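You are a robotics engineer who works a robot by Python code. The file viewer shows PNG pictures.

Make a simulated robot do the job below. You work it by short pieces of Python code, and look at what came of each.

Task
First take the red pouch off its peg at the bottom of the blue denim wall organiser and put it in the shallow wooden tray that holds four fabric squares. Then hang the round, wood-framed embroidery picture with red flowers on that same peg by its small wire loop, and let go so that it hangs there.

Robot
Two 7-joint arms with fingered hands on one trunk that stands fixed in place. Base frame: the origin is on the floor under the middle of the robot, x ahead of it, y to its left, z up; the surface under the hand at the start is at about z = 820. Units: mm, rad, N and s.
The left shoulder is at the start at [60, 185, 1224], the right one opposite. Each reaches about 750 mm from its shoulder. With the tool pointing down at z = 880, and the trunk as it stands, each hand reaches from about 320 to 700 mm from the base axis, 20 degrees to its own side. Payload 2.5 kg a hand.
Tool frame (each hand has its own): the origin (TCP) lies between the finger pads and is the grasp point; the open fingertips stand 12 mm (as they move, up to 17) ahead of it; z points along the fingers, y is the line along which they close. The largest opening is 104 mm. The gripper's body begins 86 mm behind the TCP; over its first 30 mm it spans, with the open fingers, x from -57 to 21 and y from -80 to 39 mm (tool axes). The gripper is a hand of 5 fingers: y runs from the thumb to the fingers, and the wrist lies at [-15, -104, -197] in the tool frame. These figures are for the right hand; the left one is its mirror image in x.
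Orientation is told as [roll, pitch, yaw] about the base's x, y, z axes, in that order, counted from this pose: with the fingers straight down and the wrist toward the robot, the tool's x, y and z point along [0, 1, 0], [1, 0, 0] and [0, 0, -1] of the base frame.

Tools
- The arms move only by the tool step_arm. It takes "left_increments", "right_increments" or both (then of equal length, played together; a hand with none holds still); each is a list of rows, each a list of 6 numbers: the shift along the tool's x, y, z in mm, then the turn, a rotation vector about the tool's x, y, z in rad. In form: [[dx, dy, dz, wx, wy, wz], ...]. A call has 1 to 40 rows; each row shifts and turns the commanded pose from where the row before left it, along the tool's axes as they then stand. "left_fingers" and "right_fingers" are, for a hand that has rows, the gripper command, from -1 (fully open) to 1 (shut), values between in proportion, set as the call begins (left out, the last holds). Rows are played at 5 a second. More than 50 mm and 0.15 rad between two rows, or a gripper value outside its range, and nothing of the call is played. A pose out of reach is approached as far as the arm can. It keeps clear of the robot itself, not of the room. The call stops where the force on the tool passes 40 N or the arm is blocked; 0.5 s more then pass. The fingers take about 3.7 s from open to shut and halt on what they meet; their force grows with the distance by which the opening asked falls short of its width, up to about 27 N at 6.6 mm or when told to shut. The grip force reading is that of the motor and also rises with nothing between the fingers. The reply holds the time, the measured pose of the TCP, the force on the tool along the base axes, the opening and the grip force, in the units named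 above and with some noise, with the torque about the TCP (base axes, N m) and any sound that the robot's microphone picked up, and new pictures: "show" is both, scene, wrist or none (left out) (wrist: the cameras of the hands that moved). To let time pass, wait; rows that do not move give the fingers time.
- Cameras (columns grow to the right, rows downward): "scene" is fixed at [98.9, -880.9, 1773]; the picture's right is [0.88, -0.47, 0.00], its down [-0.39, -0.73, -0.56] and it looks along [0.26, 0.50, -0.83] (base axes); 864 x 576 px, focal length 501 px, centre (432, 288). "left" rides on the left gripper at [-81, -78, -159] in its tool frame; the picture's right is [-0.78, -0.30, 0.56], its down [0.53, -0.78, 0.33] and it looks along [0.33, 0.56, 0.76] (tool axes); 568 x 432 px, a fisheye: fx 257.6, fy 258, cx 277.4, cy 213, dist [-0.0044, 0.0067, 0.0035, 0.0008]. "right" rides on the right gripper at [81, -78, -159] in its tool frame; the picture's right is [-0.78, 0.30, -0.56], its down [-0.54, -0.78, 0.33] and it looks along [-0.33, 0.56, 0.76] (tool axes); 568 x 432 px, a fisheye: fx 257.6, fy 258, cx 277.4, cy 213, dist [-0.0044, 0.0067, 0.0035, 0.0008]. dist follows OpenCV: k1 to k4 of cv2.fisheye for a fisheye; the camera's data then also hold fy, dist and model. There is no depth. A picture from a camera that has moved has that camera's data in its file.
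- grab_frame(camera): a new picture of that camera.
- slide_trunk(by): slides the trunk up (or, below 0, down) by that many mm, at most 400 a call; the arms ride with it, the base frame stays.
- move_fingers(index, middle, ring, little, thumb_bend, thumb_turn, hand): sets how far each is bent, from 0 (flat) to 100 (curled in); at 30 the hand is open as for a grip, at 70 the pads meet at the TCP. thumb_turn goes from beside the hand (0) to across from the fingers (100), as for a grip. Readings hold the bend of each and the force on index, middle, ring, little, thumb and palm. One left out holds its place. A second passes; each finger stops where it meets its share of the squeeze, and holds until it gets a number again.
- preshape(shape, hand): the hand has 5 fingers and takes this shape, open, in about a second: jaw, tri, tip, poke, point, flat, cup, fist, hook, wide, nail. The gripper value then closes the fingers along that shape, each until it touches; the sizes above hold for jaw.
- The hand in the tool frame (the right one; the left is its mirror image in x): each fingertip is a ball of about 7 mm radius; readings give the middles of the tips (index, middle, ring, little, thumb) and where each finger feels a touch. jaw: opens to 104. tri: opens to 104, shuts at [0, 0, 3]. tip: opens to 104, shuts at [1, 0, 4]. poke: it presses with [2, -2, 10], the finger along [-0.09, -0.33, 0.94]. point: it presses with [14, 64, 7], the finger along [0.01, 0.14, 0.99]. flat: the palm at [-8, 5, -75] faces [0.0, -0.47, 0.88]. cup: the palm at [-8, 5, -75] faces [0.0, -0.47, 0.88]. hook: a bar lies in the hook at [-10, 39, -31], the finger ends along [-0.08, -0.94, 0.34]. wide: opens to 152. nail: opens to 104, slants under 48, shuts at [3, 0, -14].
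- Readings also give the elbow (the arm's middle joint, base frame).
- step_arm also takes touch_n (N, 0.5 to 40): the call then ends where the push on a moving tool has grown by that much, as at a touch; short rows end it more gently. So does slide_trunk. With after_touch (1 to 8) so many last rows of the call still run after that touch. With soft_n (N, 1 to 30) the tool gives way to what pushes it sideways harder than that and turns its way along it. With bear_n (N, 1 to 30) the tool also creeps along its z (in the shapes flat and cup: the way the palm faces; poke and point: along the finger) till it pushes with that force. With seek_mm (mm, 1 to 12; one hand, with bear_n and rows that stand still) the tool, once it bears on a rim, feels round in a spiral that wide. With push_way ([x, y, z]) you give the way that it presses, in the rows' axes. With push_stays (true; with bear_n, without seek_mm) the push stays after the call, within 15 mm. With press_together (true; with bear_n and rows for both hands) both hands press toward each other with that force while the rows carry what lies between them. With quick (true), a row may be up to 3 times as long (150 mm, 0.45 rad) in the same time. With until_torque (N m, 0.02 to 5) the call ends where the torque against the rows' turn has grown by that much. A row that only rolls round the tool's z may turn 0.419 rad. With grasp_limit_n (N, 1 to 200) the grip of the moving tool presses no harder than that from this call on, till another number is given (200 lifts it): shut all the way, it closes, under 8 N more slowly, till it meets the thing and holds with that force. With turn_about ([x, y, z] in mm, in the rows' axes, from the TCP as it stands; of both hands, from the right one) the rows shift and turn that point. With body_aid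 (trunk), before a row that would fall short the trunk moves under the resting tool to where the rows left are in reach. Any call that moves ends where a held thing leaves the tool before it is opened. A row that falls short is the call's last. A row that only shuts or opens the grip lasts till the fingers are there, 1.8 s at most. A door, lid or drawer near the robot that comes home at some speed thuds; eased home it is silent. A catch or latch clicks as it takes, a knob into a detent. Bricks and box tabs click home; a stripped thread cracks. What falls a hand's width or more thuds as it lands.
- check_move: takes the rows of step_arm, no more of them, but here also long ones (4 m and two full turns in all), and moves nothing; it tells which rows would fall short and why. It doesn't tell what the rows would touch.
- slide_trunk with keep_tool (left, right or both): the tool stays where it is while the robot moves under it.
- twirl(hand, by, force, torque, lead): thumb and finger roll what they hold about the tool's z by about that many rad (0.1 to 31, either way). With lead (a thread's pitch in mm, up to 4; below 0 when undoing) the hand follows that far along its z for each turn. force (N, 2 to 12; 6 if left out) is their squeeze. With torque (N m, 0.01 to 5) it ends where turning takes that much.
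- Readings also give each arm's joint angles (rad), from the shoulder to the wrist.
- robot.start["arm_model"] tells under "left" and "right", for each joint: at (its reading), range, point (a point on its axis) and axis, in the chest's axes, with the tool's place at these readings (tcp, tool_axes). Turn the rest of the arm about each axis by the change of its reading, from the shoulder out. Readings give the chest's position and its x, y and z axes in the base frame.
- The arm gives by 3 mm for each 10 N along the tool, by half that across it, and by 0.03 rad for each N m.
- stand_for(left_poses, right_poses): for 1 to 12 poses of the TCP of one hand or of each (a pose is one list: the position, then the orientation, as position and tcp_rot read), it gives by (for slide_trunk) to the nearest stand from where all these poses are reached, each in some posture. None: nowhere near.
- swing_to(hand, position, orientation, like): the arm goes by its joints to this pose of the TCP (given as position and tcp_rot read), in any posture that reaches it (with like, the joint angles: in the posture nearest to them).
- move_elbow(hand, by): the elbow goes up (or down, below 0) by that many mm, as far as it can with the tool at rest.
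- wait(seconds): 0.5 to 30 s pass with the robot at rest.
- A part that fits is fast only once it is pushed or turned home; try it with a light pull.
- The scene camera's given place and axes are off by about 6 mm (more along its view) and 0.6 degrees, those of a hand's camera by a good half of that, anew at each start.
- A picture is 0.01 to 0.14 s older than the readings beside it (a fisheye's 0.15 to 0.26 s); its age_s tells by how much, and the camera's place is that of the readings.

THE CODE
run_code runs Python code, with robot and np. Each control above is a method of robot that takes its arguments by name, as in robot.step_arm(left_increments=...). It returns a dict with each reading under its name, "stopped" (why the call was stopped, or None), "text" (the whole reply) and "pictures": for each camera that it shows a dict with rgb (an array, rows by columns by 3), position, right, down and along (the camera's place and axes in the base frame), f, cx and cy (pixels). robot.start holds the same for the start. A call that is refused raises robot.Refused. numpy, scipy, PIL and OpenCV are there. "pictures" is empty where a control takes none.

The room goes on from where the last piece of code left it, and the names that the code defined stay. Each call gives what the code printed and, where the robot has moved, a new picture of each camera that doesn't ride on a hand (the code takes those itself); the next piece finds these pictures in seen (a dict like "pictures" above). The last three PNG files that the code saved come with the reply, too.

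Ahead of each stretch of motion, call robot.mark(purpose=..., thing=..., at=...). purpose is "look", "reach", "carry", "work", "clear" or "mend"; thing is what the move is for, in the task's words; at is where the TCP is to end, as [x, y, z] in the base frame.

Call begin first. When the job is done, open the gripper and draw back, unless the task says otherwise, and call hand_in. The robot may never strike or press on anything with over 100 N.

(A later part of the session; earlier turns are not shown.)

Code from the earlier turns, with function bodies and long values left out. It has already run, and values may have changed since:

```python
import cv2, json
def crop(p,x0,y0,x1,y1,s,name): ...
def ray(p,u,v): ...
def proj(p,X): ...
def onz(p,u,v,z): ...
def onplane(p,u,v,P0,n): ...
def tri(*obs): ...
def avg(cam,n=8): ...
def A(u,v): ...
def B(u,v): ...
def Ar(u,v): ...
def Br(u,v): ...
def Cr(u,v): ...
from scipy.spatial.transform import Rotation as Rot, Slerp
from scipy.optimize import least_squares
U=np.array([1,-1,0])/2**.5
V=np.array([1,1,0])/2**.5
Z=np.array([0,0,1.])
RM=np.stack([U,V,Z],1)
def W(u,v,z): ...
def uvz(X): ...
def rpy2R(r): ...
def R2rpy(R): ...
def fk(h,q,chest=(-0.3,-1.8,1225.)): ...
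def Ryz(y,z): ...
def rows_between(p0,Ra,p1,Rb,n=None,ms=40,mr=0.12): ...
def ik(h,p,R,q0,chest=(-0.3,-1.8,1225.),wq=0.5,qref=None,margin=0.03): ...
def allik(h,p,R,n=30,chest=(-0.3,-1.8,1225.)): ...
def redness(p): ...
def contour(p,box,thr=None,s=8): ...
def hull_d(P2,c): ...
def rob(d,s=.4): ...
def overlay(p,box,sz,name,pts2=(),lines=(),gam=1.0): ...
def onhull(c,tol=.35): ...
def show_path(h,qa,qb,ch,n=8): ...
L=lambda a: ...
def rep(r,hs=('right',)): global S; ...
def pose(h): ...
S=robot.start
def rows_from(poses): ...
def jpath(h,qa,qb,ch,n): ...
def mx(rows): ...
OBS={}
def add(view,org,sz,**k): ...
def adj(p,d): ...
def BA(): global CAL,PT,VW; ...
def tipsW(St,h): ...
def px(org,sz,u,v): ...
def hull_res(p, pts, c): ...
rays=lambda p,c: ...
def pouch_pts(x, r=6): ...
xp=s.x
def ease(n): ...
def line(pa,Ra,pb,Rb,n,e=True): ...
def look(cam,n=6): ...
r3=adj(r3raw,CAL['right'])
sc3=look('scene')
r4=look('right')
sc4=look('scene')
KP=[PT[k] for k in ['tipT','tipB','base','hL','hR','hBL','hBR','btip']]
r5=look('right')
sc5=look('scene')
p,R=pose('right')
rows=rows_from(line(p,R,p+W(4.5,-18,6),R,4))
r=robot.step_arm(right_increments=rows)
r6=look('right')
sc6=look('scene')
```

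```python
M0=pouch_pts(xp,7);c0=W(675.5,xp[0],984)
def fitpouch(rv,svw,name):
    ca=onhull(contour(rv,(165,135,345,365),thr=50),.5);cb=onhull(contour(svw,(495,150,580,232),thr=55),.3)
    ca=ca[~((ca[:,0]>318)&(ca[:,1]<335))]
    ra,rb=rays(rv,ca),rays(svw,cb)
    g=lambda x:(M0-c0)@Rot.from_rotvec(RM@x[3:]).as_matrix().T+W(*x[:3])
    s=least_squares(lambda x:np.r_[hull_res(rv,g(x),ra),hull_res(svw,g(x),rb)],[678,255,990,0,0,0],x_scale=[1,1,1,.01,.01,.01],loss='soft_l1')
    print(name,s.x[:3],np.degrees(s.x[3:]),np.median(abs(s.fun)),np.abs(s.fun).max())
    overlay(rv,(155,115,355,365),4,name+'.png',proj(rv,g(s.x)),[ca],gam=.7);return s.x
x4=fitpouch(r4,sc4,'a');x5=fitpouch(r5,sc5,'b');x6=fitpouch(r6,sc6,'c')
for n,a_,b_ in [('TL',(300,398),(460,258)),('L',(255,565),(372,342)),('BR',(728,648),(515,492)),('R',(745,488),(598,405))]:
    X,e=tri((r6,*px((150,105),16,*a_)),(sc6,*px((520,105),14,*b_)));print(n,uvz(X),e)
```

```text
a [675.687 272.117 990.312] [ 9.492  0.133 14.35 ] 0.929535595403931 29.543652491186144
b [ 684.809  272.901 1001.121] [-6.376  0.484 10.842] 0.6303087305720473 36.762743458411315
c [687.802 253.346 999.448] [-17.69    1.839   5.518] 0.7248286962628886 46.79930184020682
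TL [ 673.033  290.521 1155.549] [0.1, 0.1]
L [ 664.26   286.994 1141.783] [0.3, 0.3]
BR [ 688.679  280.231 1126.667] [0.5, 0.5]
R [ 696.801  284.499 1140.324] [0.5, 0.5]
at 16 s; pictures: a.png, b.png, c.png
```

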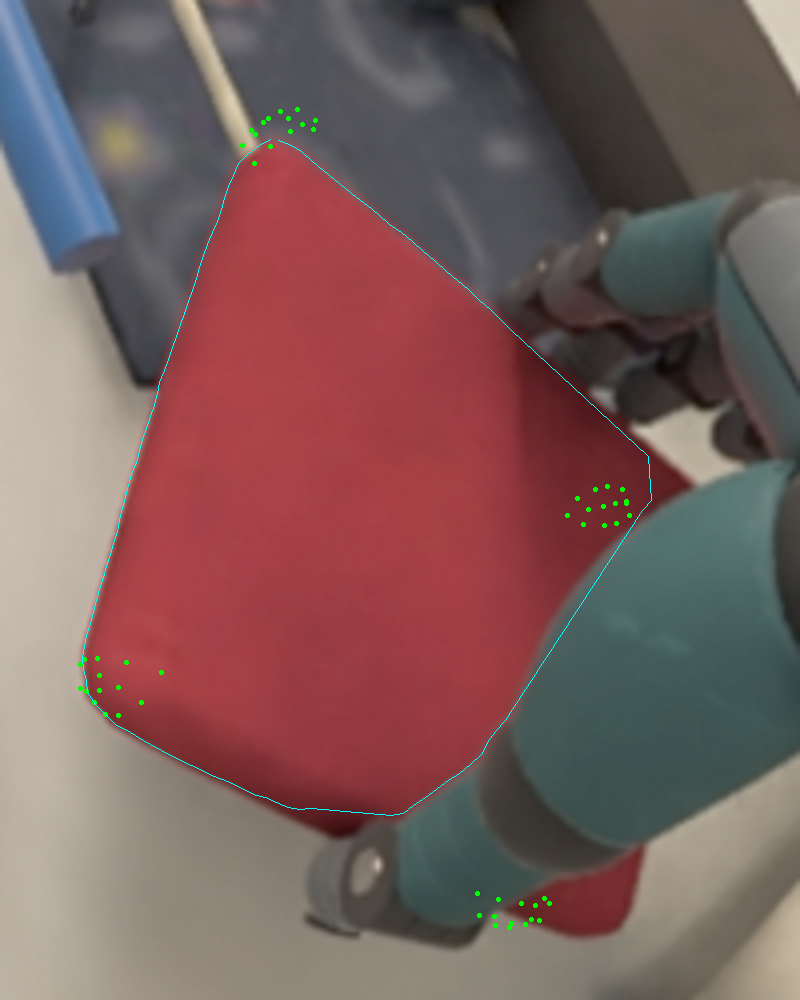

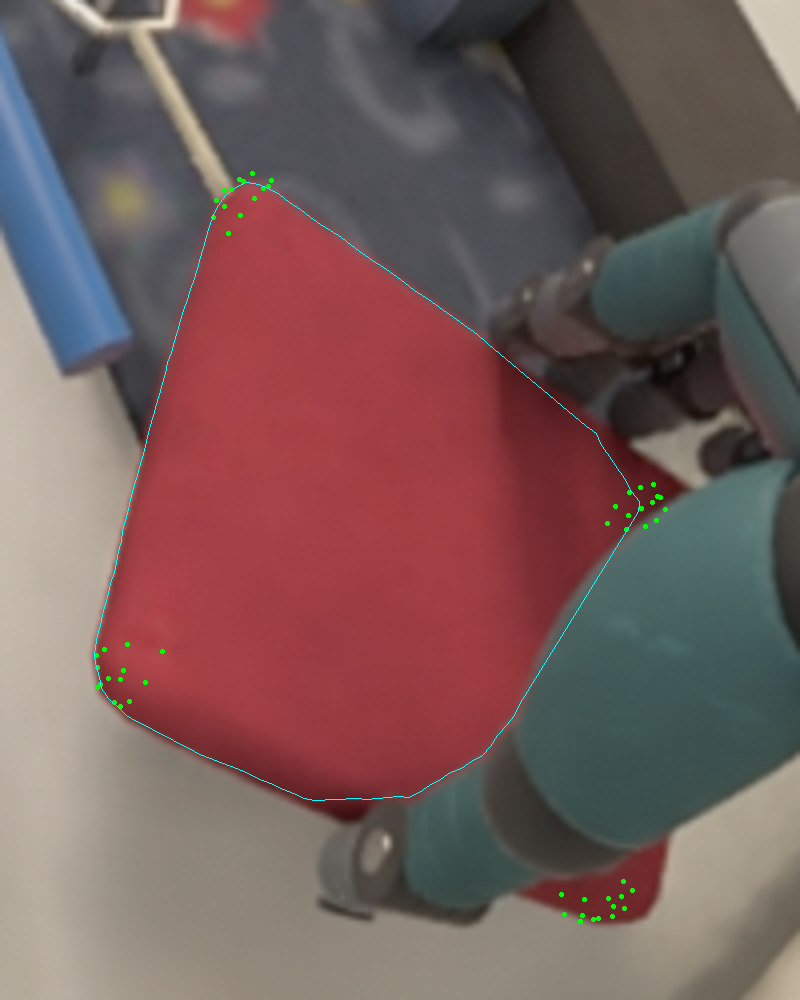

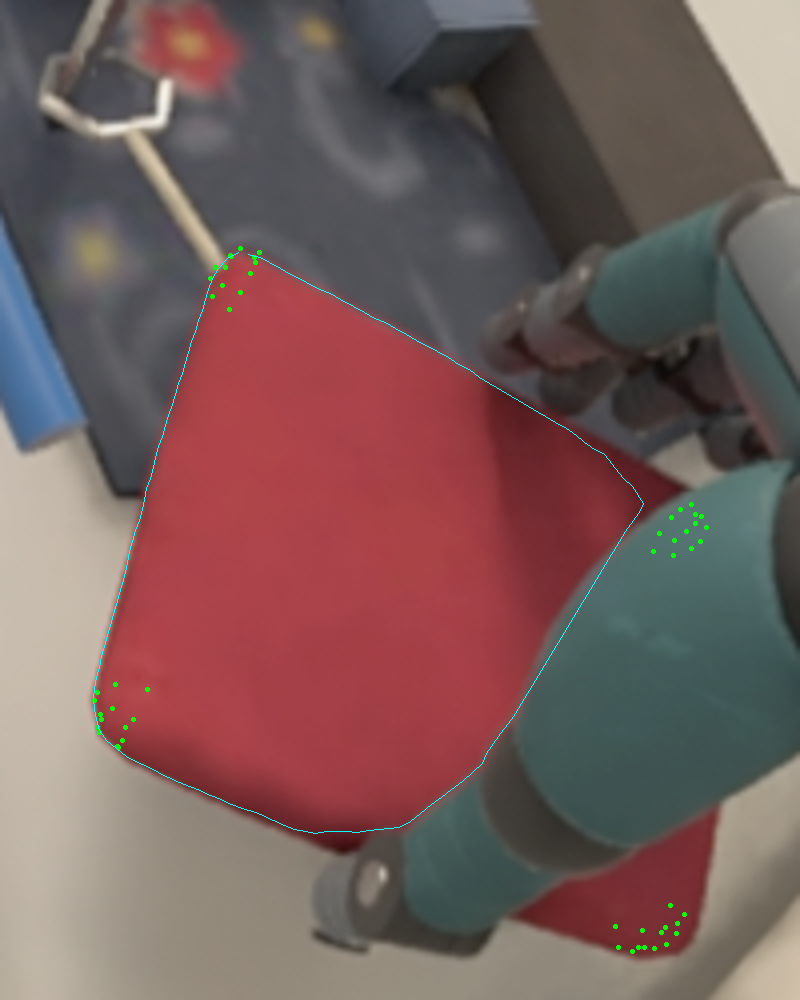

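```python
def redpts(p,box,s=4):
    x0,y0,x1,y1=box
    a=cv2.resize(p['rgb'][y0:y1,x0:x1].astype(np.float32),None,fx=s,fy=s,interpolation=cv2.INTER_CUBIC)
    m=((a[...,0]>1.75*a[...,1])&(a[...,0]-a[...,1]>24)).astype(np.uint8)
    m=cv2.morphologyEx(m,cv2.MORPH_OPEN,np.ones((5,5),np.uint8))
    cs_,_=cv2.findContours(m,cv2.RETR_EXTERNAL,cv2.CHAIN_APPROX_NONE)
    c=np.concatenate([k[:,0,:] for k in cs_ if cv2.contourArea(k)>200*s*s]).astype(float)[::6]
    c=(c+.5)/s-.5+[x0,y0];d=rays(p,c)
    a=d.mean(0);a/=np.linalg.norm(a);e1=np.cross(a,Z+.1);e1/=np.linalg.norm(e1);E=np.stack([e1,np.cross(a,e1)],1);q=d@E/(d@a)[:,None]*p['f']
    return c[hull_d(q,q)>-1.2]
def fitpouch(rv,svw,name):
    ca=redpts(rv,(165,135,345,365));cb=redpts(svw,(495,150,580,232))
    top=cb[cb[:,1].argmin()];cb=cb[(cb-top)@np.array([.6,.8])<(cb-top).dot(np.array([.6,.8])).max()-9]
    ra,rb=rays(rv,ca),rays(svw,cb)
    e=np.cos(.645)*U+np.sin(.645)*Z;e2=np.cross(e,V)
    for free in (0,1):
        g=lambda x:((M0-c0)+free*(x[6]*np.outer((M0-c0)@e,e)+x[7]*np.outer((M0-c0)@e2,e2)))@Rot.from_rotvec(RM@x[3:6]).as_matrix().T+W(*x[:3])
        s=least_squares(lambda x:np.r_[hull_res(rv,g(x),ra),hull_res(svw,g(x),rb)],[678,255,990,0,0,0,0,0],x_scale=[1,1,1,.01,.01,.01,.01,.01],loss='soft_l1')
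        print(name,s.x[:3],np.degrees(s.x[3:6]),s.x[6:],np.median(abs(s.fun)),np.abs(s.fun).max(),s.cost)
    overlay(rv,(155,115,355,365),4,name+'.png',np.r_[proj(rv,g(s.x)),ca[::3]],gam=.7);return s.x
x3=fitpouch(r3,sc3,'d');x4=fitpouch(r4,sc4,'a');x5=fitpouch(r5,sc5,'b');x6=fitpouch(r6,sc6,'c')
```

```text
d [676.17  257.004 982.546] [-0.282  0.008  0.177] [0. 0.] 0.33472257051844606 1.5683387873094898 40.418182149976104
d [678.076 259.449 981.413] [ 0.775 -0.072 -0.574] [0.007 0.029] 0.2438123517124467 1.666982283397081 28.119682035927582
a [677.571 265.597 987.808] [-1.263  0.383  6.699] [0. 0.] 0.30798038583526105 4.325962833975166 72.84980945000865
a [676.122 263.732 985.375] [1.768 0.302 3.224] [-0.057  0.015] 0.2630443002297833 1.811842451970883 25.891137793144217
b [ 683.996  268.476 1000.49 ] [-9.286  0.21   8.4  ] [0. 0.] 0.2861288471625205 8.584385991898504 133.63804194241504
b [680.533 263.529 996.588] [-3.788 -0.026  1.293] [-0.117  0.015] 0.2640152854710738 2.2722134498787643 29.390407338590887
c [686.156 248.779 999.156] [-19.273   1.693   4.193] [0. 0.] 0.3778140475177109 11.734644381063786 170.847301694004
c [683.647 245.786 996.202] [-14.833   1.49   -5.023] [-0.106  0.017] 0.2081472585319727 6.0674381177369705 33.331172856065166
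at 16 s; pictures: a.png, b.png, c.png
```

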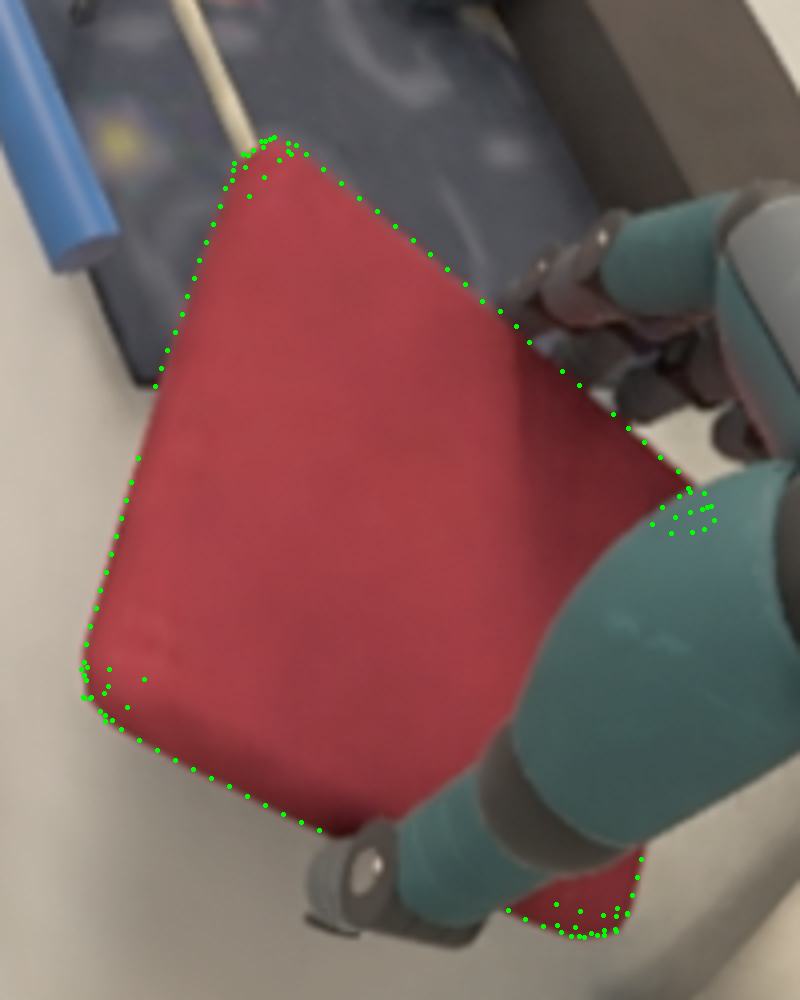

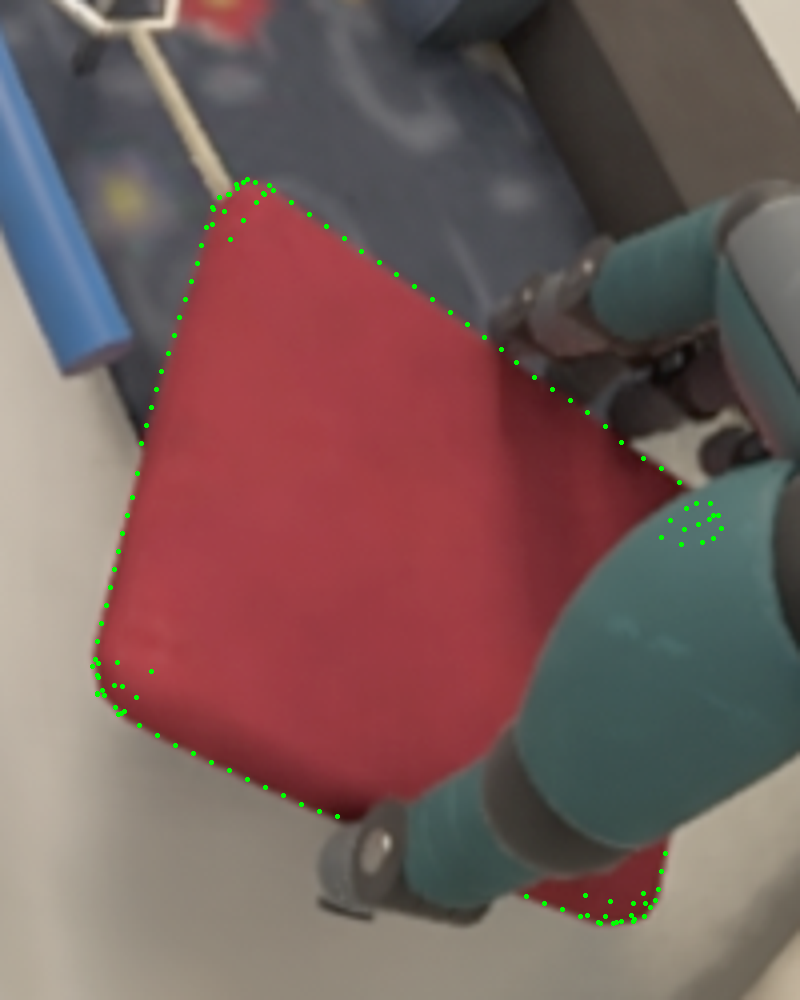

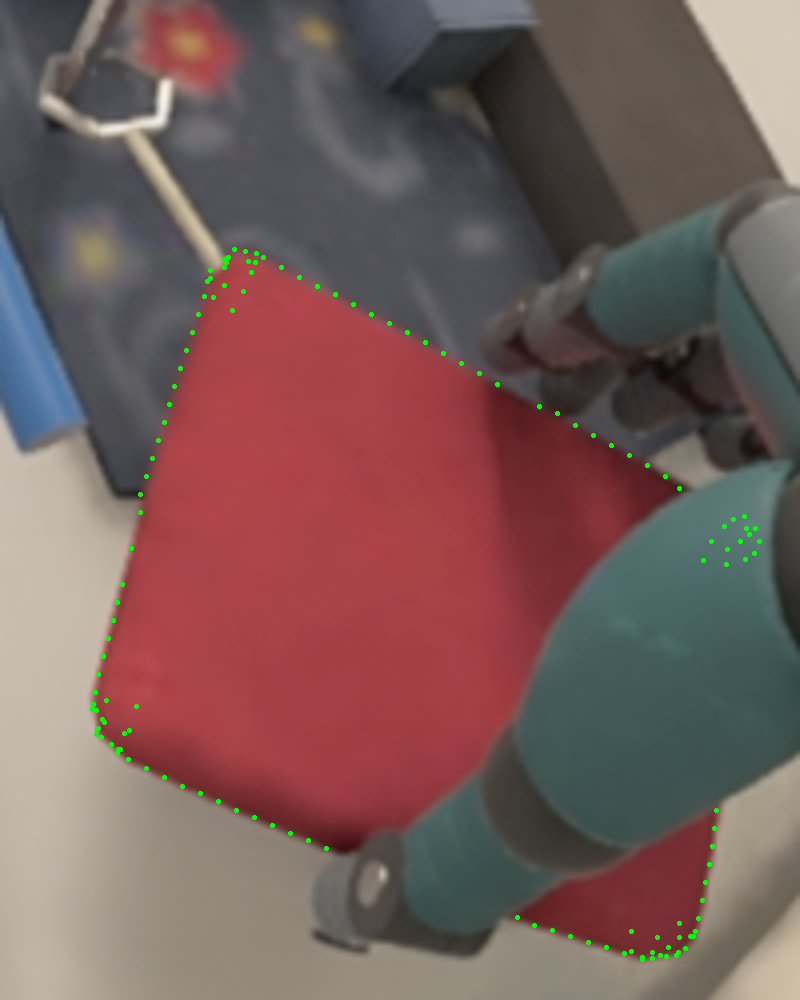

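```python
robot.mark(purpose='mend',thing='red pouch',at=L(W(674,286,989)))
p,R=pose('right')
rows=rows_from(line(p,R,W(680,279,992),R,6))
r=robot.step_arm(right_increments=rows);rep(r)
r7=look('right');sc7=look('scene')
x7=fitpouch(r7,sc7,'a')
overlay(r7,(0,0,568,432),2,'b.png',gam=.8)
overlay(sc7,(480,110,600,240),8,'c.png',proj(sc7,tipsW(S,'right')),gam=.7)
```

```text
t 17.5 stopped: stopped in row 6 (right hand): the held thing left the tool; the commanded pose is now the measured one chest [3.1, -0.6, 1062.5]
right uvz [682.9 277.6 990.5] y [ 0.796 -0.01   0.605] z [ 0.015  1.    -0.003] F [-0.3  0.1  0.5] M [ 0.   -0.03  0.  ]
  gap 104.5 grip 0.1 bend [30.0, 30.0, 30.0, 30.0, 33.0, 97.0] ff [0.0, 0.1, 0.0, 0.0, 0.1, 0.0]
  tips [[5.7, 59.0, 3.2], [-11.1, 60.6, 4.7], [-27.1, 59.7, 0.0], [-42.4, 57.5, -19.1], [0.0, -60.6, 1.1]]
  q [0.979, 0.806, -1.007, 0.963, -2.264, -0.532, -1.796] elbow [423. -95. 961.]
  * right joints allow a turn about the tool's z of [2.269, -0.349]
  * stopped in row 6 (right hand) the held thing left the tool; the commanded pose is now the measured one
a [676.145 294.353 983.278] [0.123 1.174 1.257] [0. 0.] 0.39853297904185403 2.0740021804354805 50.627895704631214
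a [678.261 297.669 982.149] [1.154 1.072 0.885] [0.015 0.03 ] 0.2577327259625137 2.010536176976957 32.263509175423955
at 18 s; pictures: scene, a.png, b.png, c.png
```

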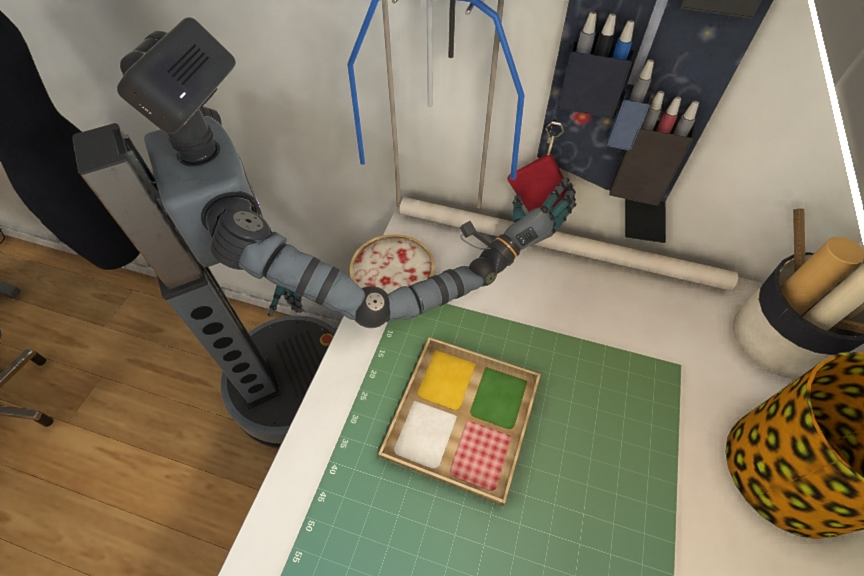

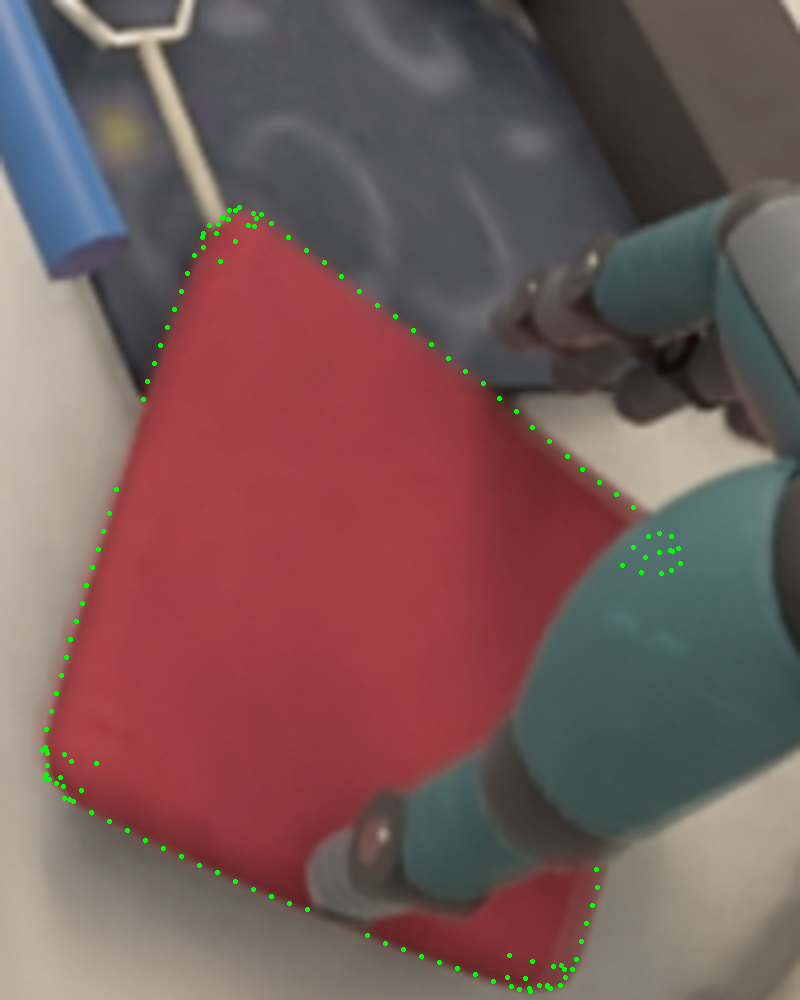

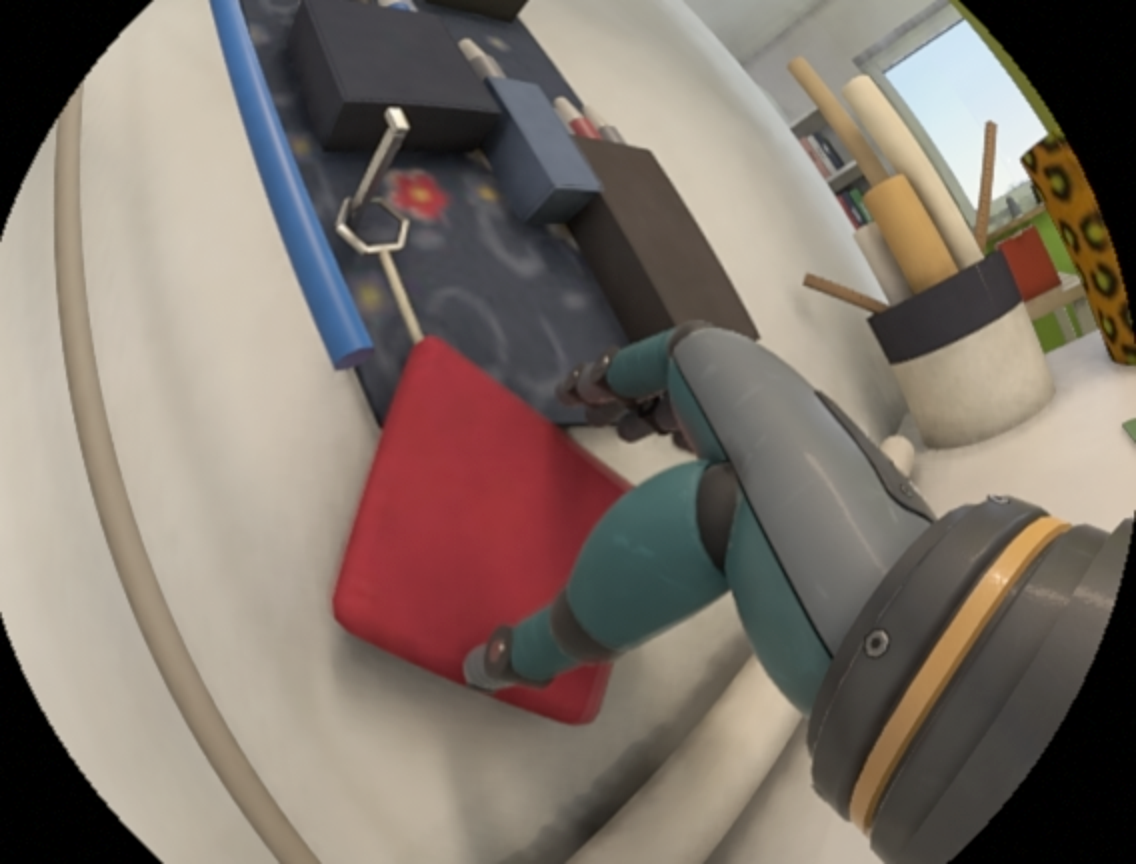

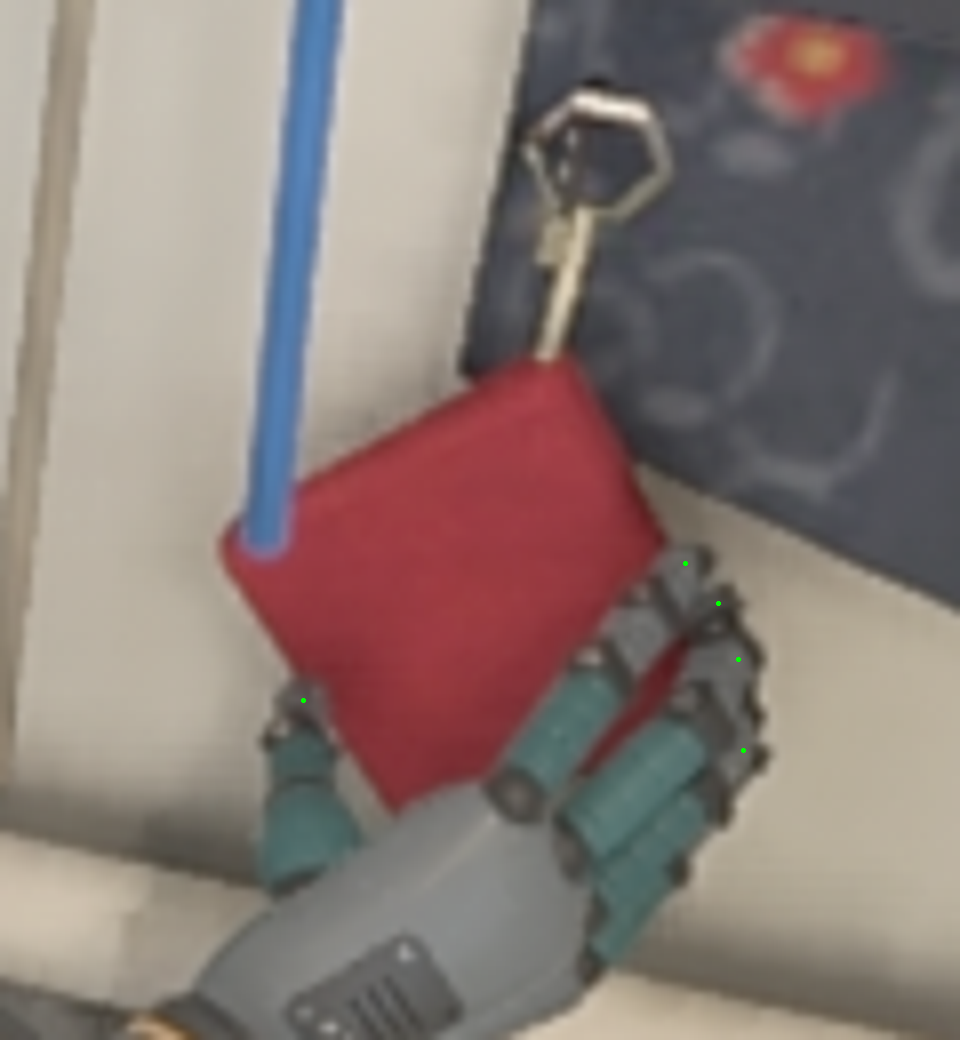

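```python
r8=look('right');sc8=look('scene')
x8=fitpouch(r8,sc8,'a')
overlay(r8,(155,80,215,140),16,'b.png',gam=.7)
overlay(sc8,(520,105,590,175),14,'c.png',gam=.6)
for q in [(622,468),(700,507),(838,570)]:
    print(uvz(onplane(VW['s0'],*px((330,0),3,*q),W(0,309.5,0),V)))
```

```text
a [676.339 293.644 982.854] [0.144 1.053 0.373] [0. 0.] 0.3654823738846246 1.8893680481847601 51.335282153561806
a [678.772 297.451 981.738] [1.1   0.932 0.143] [0.019 0.032] 0.23683515152583065 1.6343330942141512 26.15812126926683
[ 656.274  309.5   1055.041]
[ 716.173  309.5   1034.629]
[ 822.396  309.5   1003.405]
at 18 s; pictures: a.png, b.png, c.png
```

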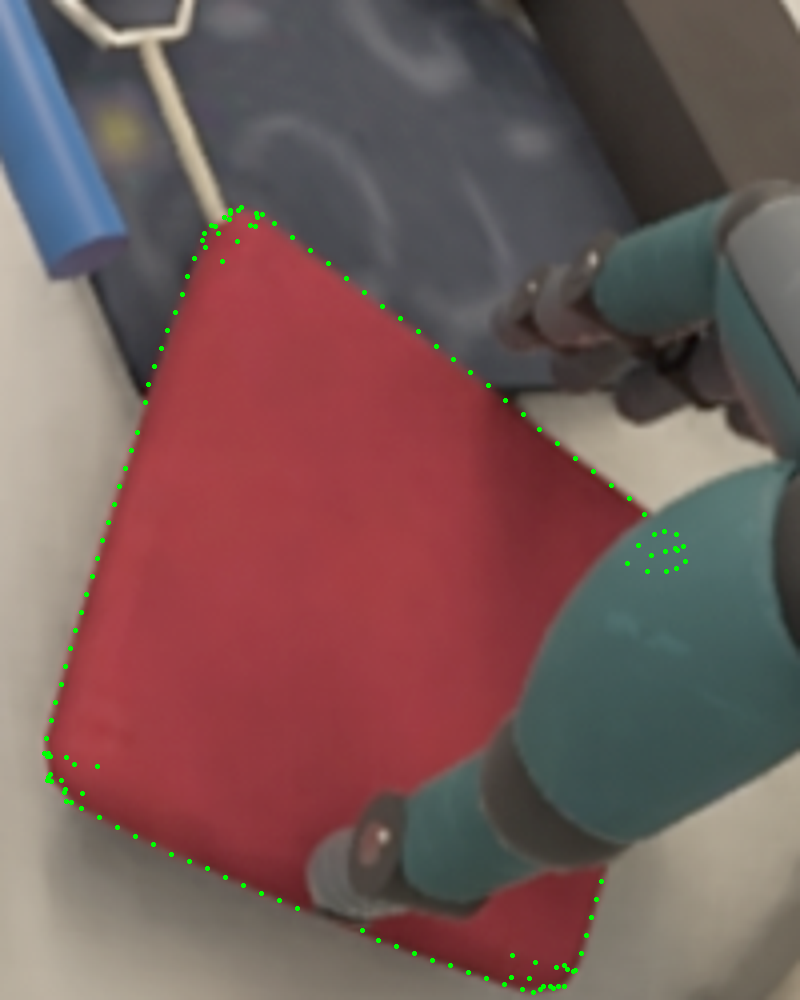

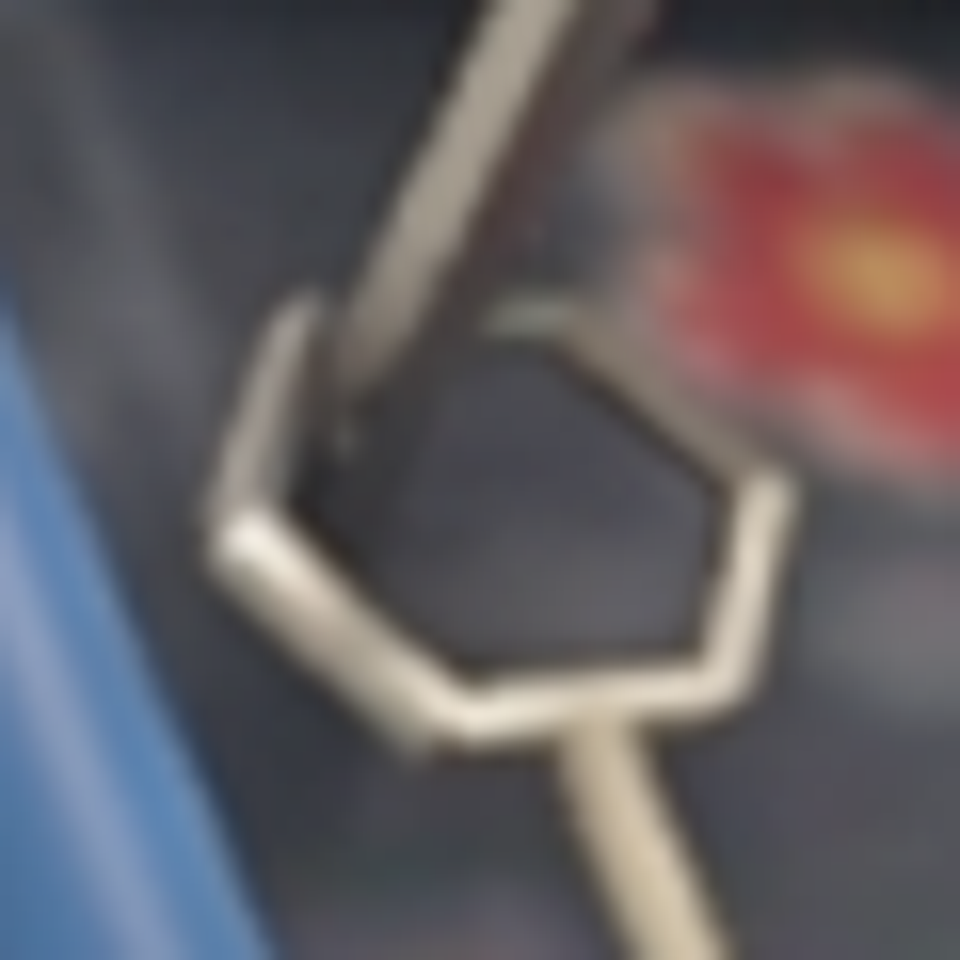

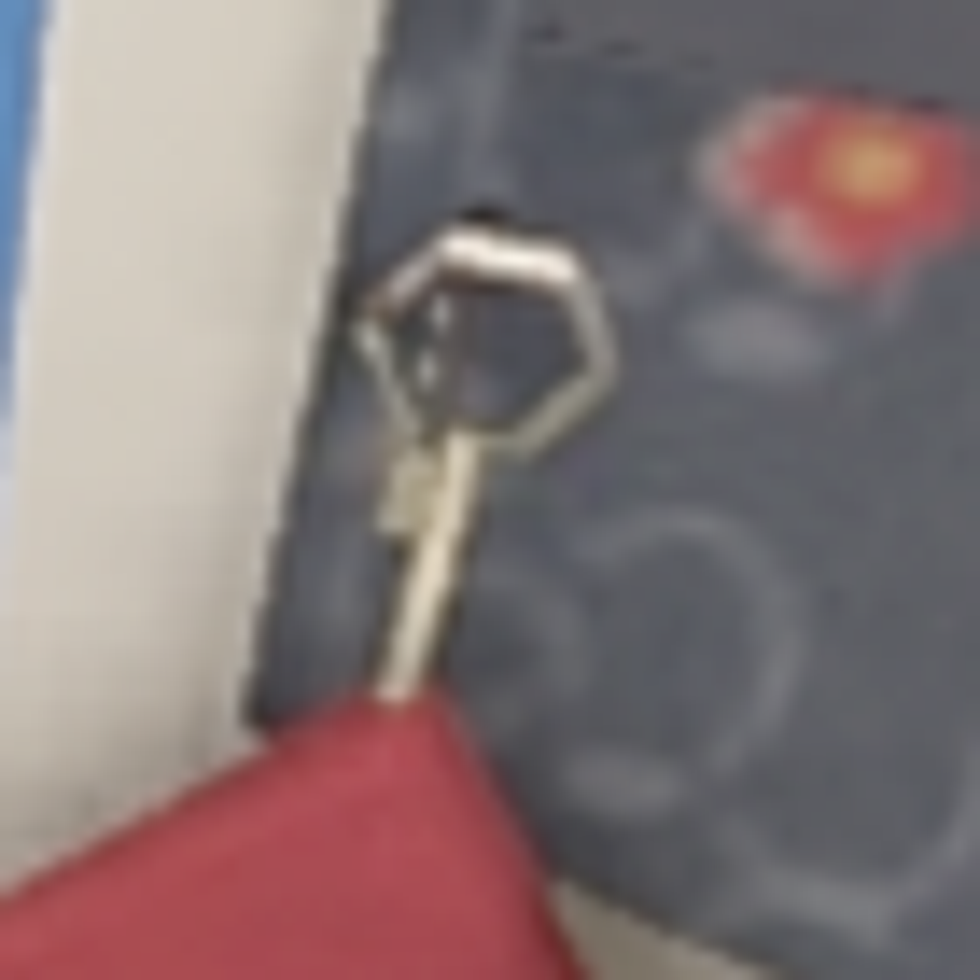

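```python
for n,a_,b_ in [('TL',(312,305),(450,245)),('L',(232,535),(362,325)),('BR',(728,685),(520,447)),('R',(770,487),(610,365))]:
    X,e=tri((r8,*px((155,80),16,*a_)),(sc8,*px((520,105),14,*b_)));print(n,uvz(X),e)
p,R=pose('right')
a=np.radians(36);Rg=Ryz(np.cos(a)*U+np.sin(a)*Z,V+.005*U)
rows=rows_from(line(p,R,W(675,279,986),Rg,4)+line(W(675,279,986),Rg,W(674.5,295.5,986),Rg,4)[1:])
print(robot.check_move(right_increments=rows)['text'])
robot.mark(purpose='mend',thing='red pouch',at=L(W(674.5,295.5,986)))
r=robot.step_arm(right_increments=rows,right_fingers=-0.76,grasp_limit_n=8);rep(r)
r9=look('right');sc9=look('scene')
x9=fitpouch(r9,sc9,'a')
```

```text
TL [ 672.14   294.263 1154.039] [1.0, 1.0]
L [ 662.54   294.844 1138.106] [0.8, 0.8]
BR [ 688.251  294.155 1123.186] [1.1, 1.1]
R [ 697.63   295.685 1138.342] [1.1, 1.1]
every row is in reach
right fingertips at the last pose, as now bent (base frame): [[718.0, -297.0, 1026.0], [727.0, -304.0, 1013.0], [731.0, -313.0, 1000.0], [722.0, -333.0, 986.0], [652.0, -233.0, 951.0]]
t 19.9 stopped: None chest [3.2, -0.4, 1062.5]
right uvz [675.1 295.4 986.4] y [ 0.812 -0.005  0.583] z [ 0.008  1.    -0.001] F [ 0.8  0.2 -0.3] M [ 0.01 -0.01 -0.01]
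  gap 133.1 grip 0.0 bend [22.0, 22.0, 20.0, 12.0, 0.0, 100.0] ff [0.0, 0.0, 0.1, 0.0, 0.0, 0.0]
  tips [[6.0, 72.7, -6.2], [-12.3, 74.6, -4.1], [-27.3, 74.8, -8.9], [-42.5, 69.1, -28.9], [-0.7, -74.4, -7.6]]
  q [0.979, 0.759, -0.997, 0.953, -2.25, -0.508, -1.822] elbow [422. -86. 955.]
  * right joints allow a turn about the tool's z of [0.349, -0.349]
a [676.828 294.344 982.873] [0.212 0.691 0.818] [0. 0.] 0.3632559621248878 1.6556610953404027 41.2460837334493
a [678.957 297.17  982.075] [0.738 0.613 0.692] [0.016 0.026] 0.24647115358948082 1.5680152107679 25.391794079882445
at 20 s; pictures: scene, a.png
```

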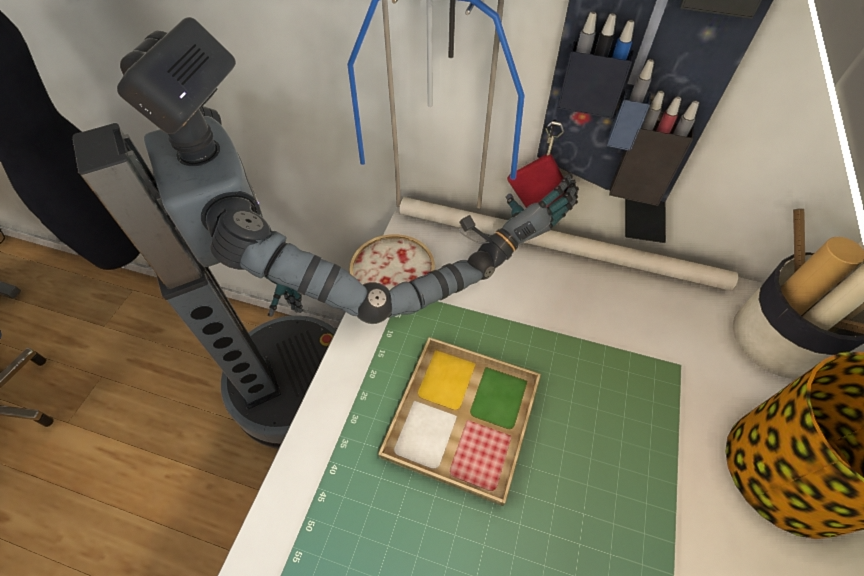

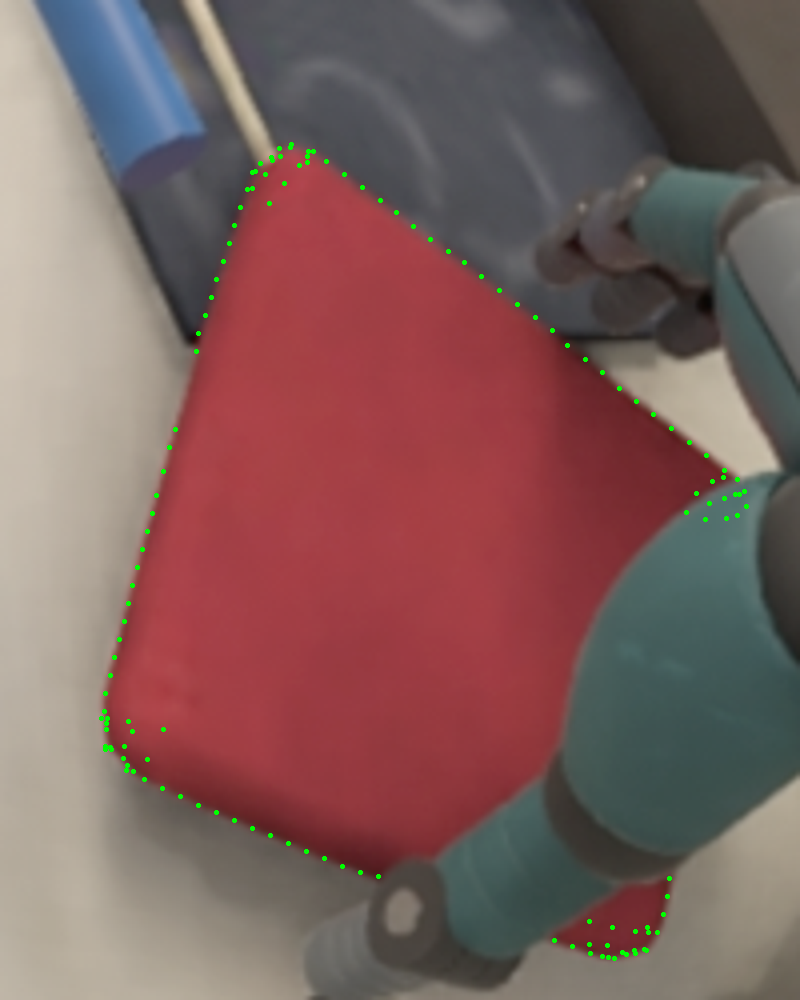

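```python
p,R=pose('right')
rows=rows_from(line(p,R,p+W(.5,3.3,-1.8),R,2))
r=robot.step_arm(right_increments=rows,right_fingers=-0.62);rep(r)
r=robot.move_fingers(hand='right',index=50,middle=50,ring=50,little=18,thumb_bend=50);rep(r)
r=robot.wait(seconds=1.0);rep(r)
r10=look('right');sc10=look('scene')
x10=fitpouch(r10,sc10,'a')
overlay(r10,(0,0,568,432),2,'b.png',gam=.8)
overlay(sc10,(480,110,600,240),8,'c.png',proj(sc10,tipsW(S,'right')),gam=.7)
```

```text
t 20.8 stopped: None chest [3.2, -0.5, 1062.5]
right uvz [675.6 299.5 984.3] y [ 0.812 -0.005  0.583] z [ 0.008  1.    -0.001] F [-0.2  0.2 -0.2] M [-0.01 -0.01  0.02]
  gap 123.7 grip 0.0 bend [25.0, 25.0, 23.0, 17.0, 1.0, 100.0] ff [0.1, 0.0, 0.1, 0.1, 0.1, 0.1]
  tips [[6.2, 67.4, -1.7], [-11.0, 69.1, -1.6], [-26.8, 70.7, -5.1], [-43.0, 65.9, -25.9], [0.0, -69.3, -3.1]]
  q [0.986, 0.745, -1.002, 0.934, -2.253, -0.513, -1.819] elbow [421. -84. 957.]
  * right joints allow a turn about the tool's z of [0.349, -0.349]
t 22.0 stopped: None chest [2.9, -0.5, 1062.6]
right uvz [674.5 300.2 985.4] y [ 0.813 -0.005  0.582] z [0.006 1.    0.   ] F [ 1.3 -1.   3. ] M [-0.    0.1  -0.02]
  gap 111.4 grip 6.6 bend [30.0, 29.0, 30.0, 19.0, 19.0, 98.0] ff [2.7, 2.6, 2.5, 0.0, 5.9, 0.0]
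  tips [[7.3, 62.6, -0.8], [-12.4, 61.2, 0.5], [-29.2, 60.0, -1.3], [-47.9, 64.5, -25.5], [-1.1, -64.2, -1.0]]
  q [0.986, 0.745, -1.002, 0.937, -2.251, -0.51, -1.819] elbow [424. -83. 957.]
  * left_mean force [0.05, -0.21, 0.08]
  * right_mean force [0.3, -0.12, 0.81]
  * right_touch [[7.6, 55.9, -5.6], [-10.1, 56.4, 0.6], [-28.9, 55.4, -1.3], None, [-1.7, -57.4, -7.8]]
t 23.0 stopped: None chest [2.7, -0.3, 1062.6]
right uvz [675.3 300.4 985.8] y [ 0.812 -0.005  0.583] z [0.006 1.    0.   ] F [-0.1 -0.3  4.5] M [-0.01  0.04 -0.01]
  gap 106.4 grip 4.7 bend [31.0, 30.0, 30.0, 18.0, 38.0, 98.0] ff [1.7, 2.0, 1.8, 0.1, 3.3, 0.0]
  tips [[7.6, 61.3, -1.3], [-11.1, 60.1, 0.7], [-30.0, 60.1, -0.9], [-47.6, 65.9, -25.5], [-1.0, -59.8, 1.4]]
  q [0.988, 0.745, -1.002, 0.935, -2.253, -0.511, -1.817] elbow [424. -83. 957.]
  * left_mean force [-0.15, -0.34, -0.04]
  * right_mean force [0.28, -0.27, 2.87]
  * right_touch [[7.9, 54.6, -5.3], [-11.2, 54.6, 1.6], [-29.2, 54.1, -0.5], None, [-1.2, -53.1, -7.5]]
a [678.648 299.777 989.223] [-3.176  1.239  3.151] [0. 0.] 0.32894893481657494 4.27760440784105 79.81827371118467
a [677.412 298.355 986.301] [ 0.694  1.084 -1.619] [-0.058  0.022] 0.27285104211117367 3.5620811526314666 32.24950080816336
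at 23 s; pictures: scene, a.png, b.png, c.png
```

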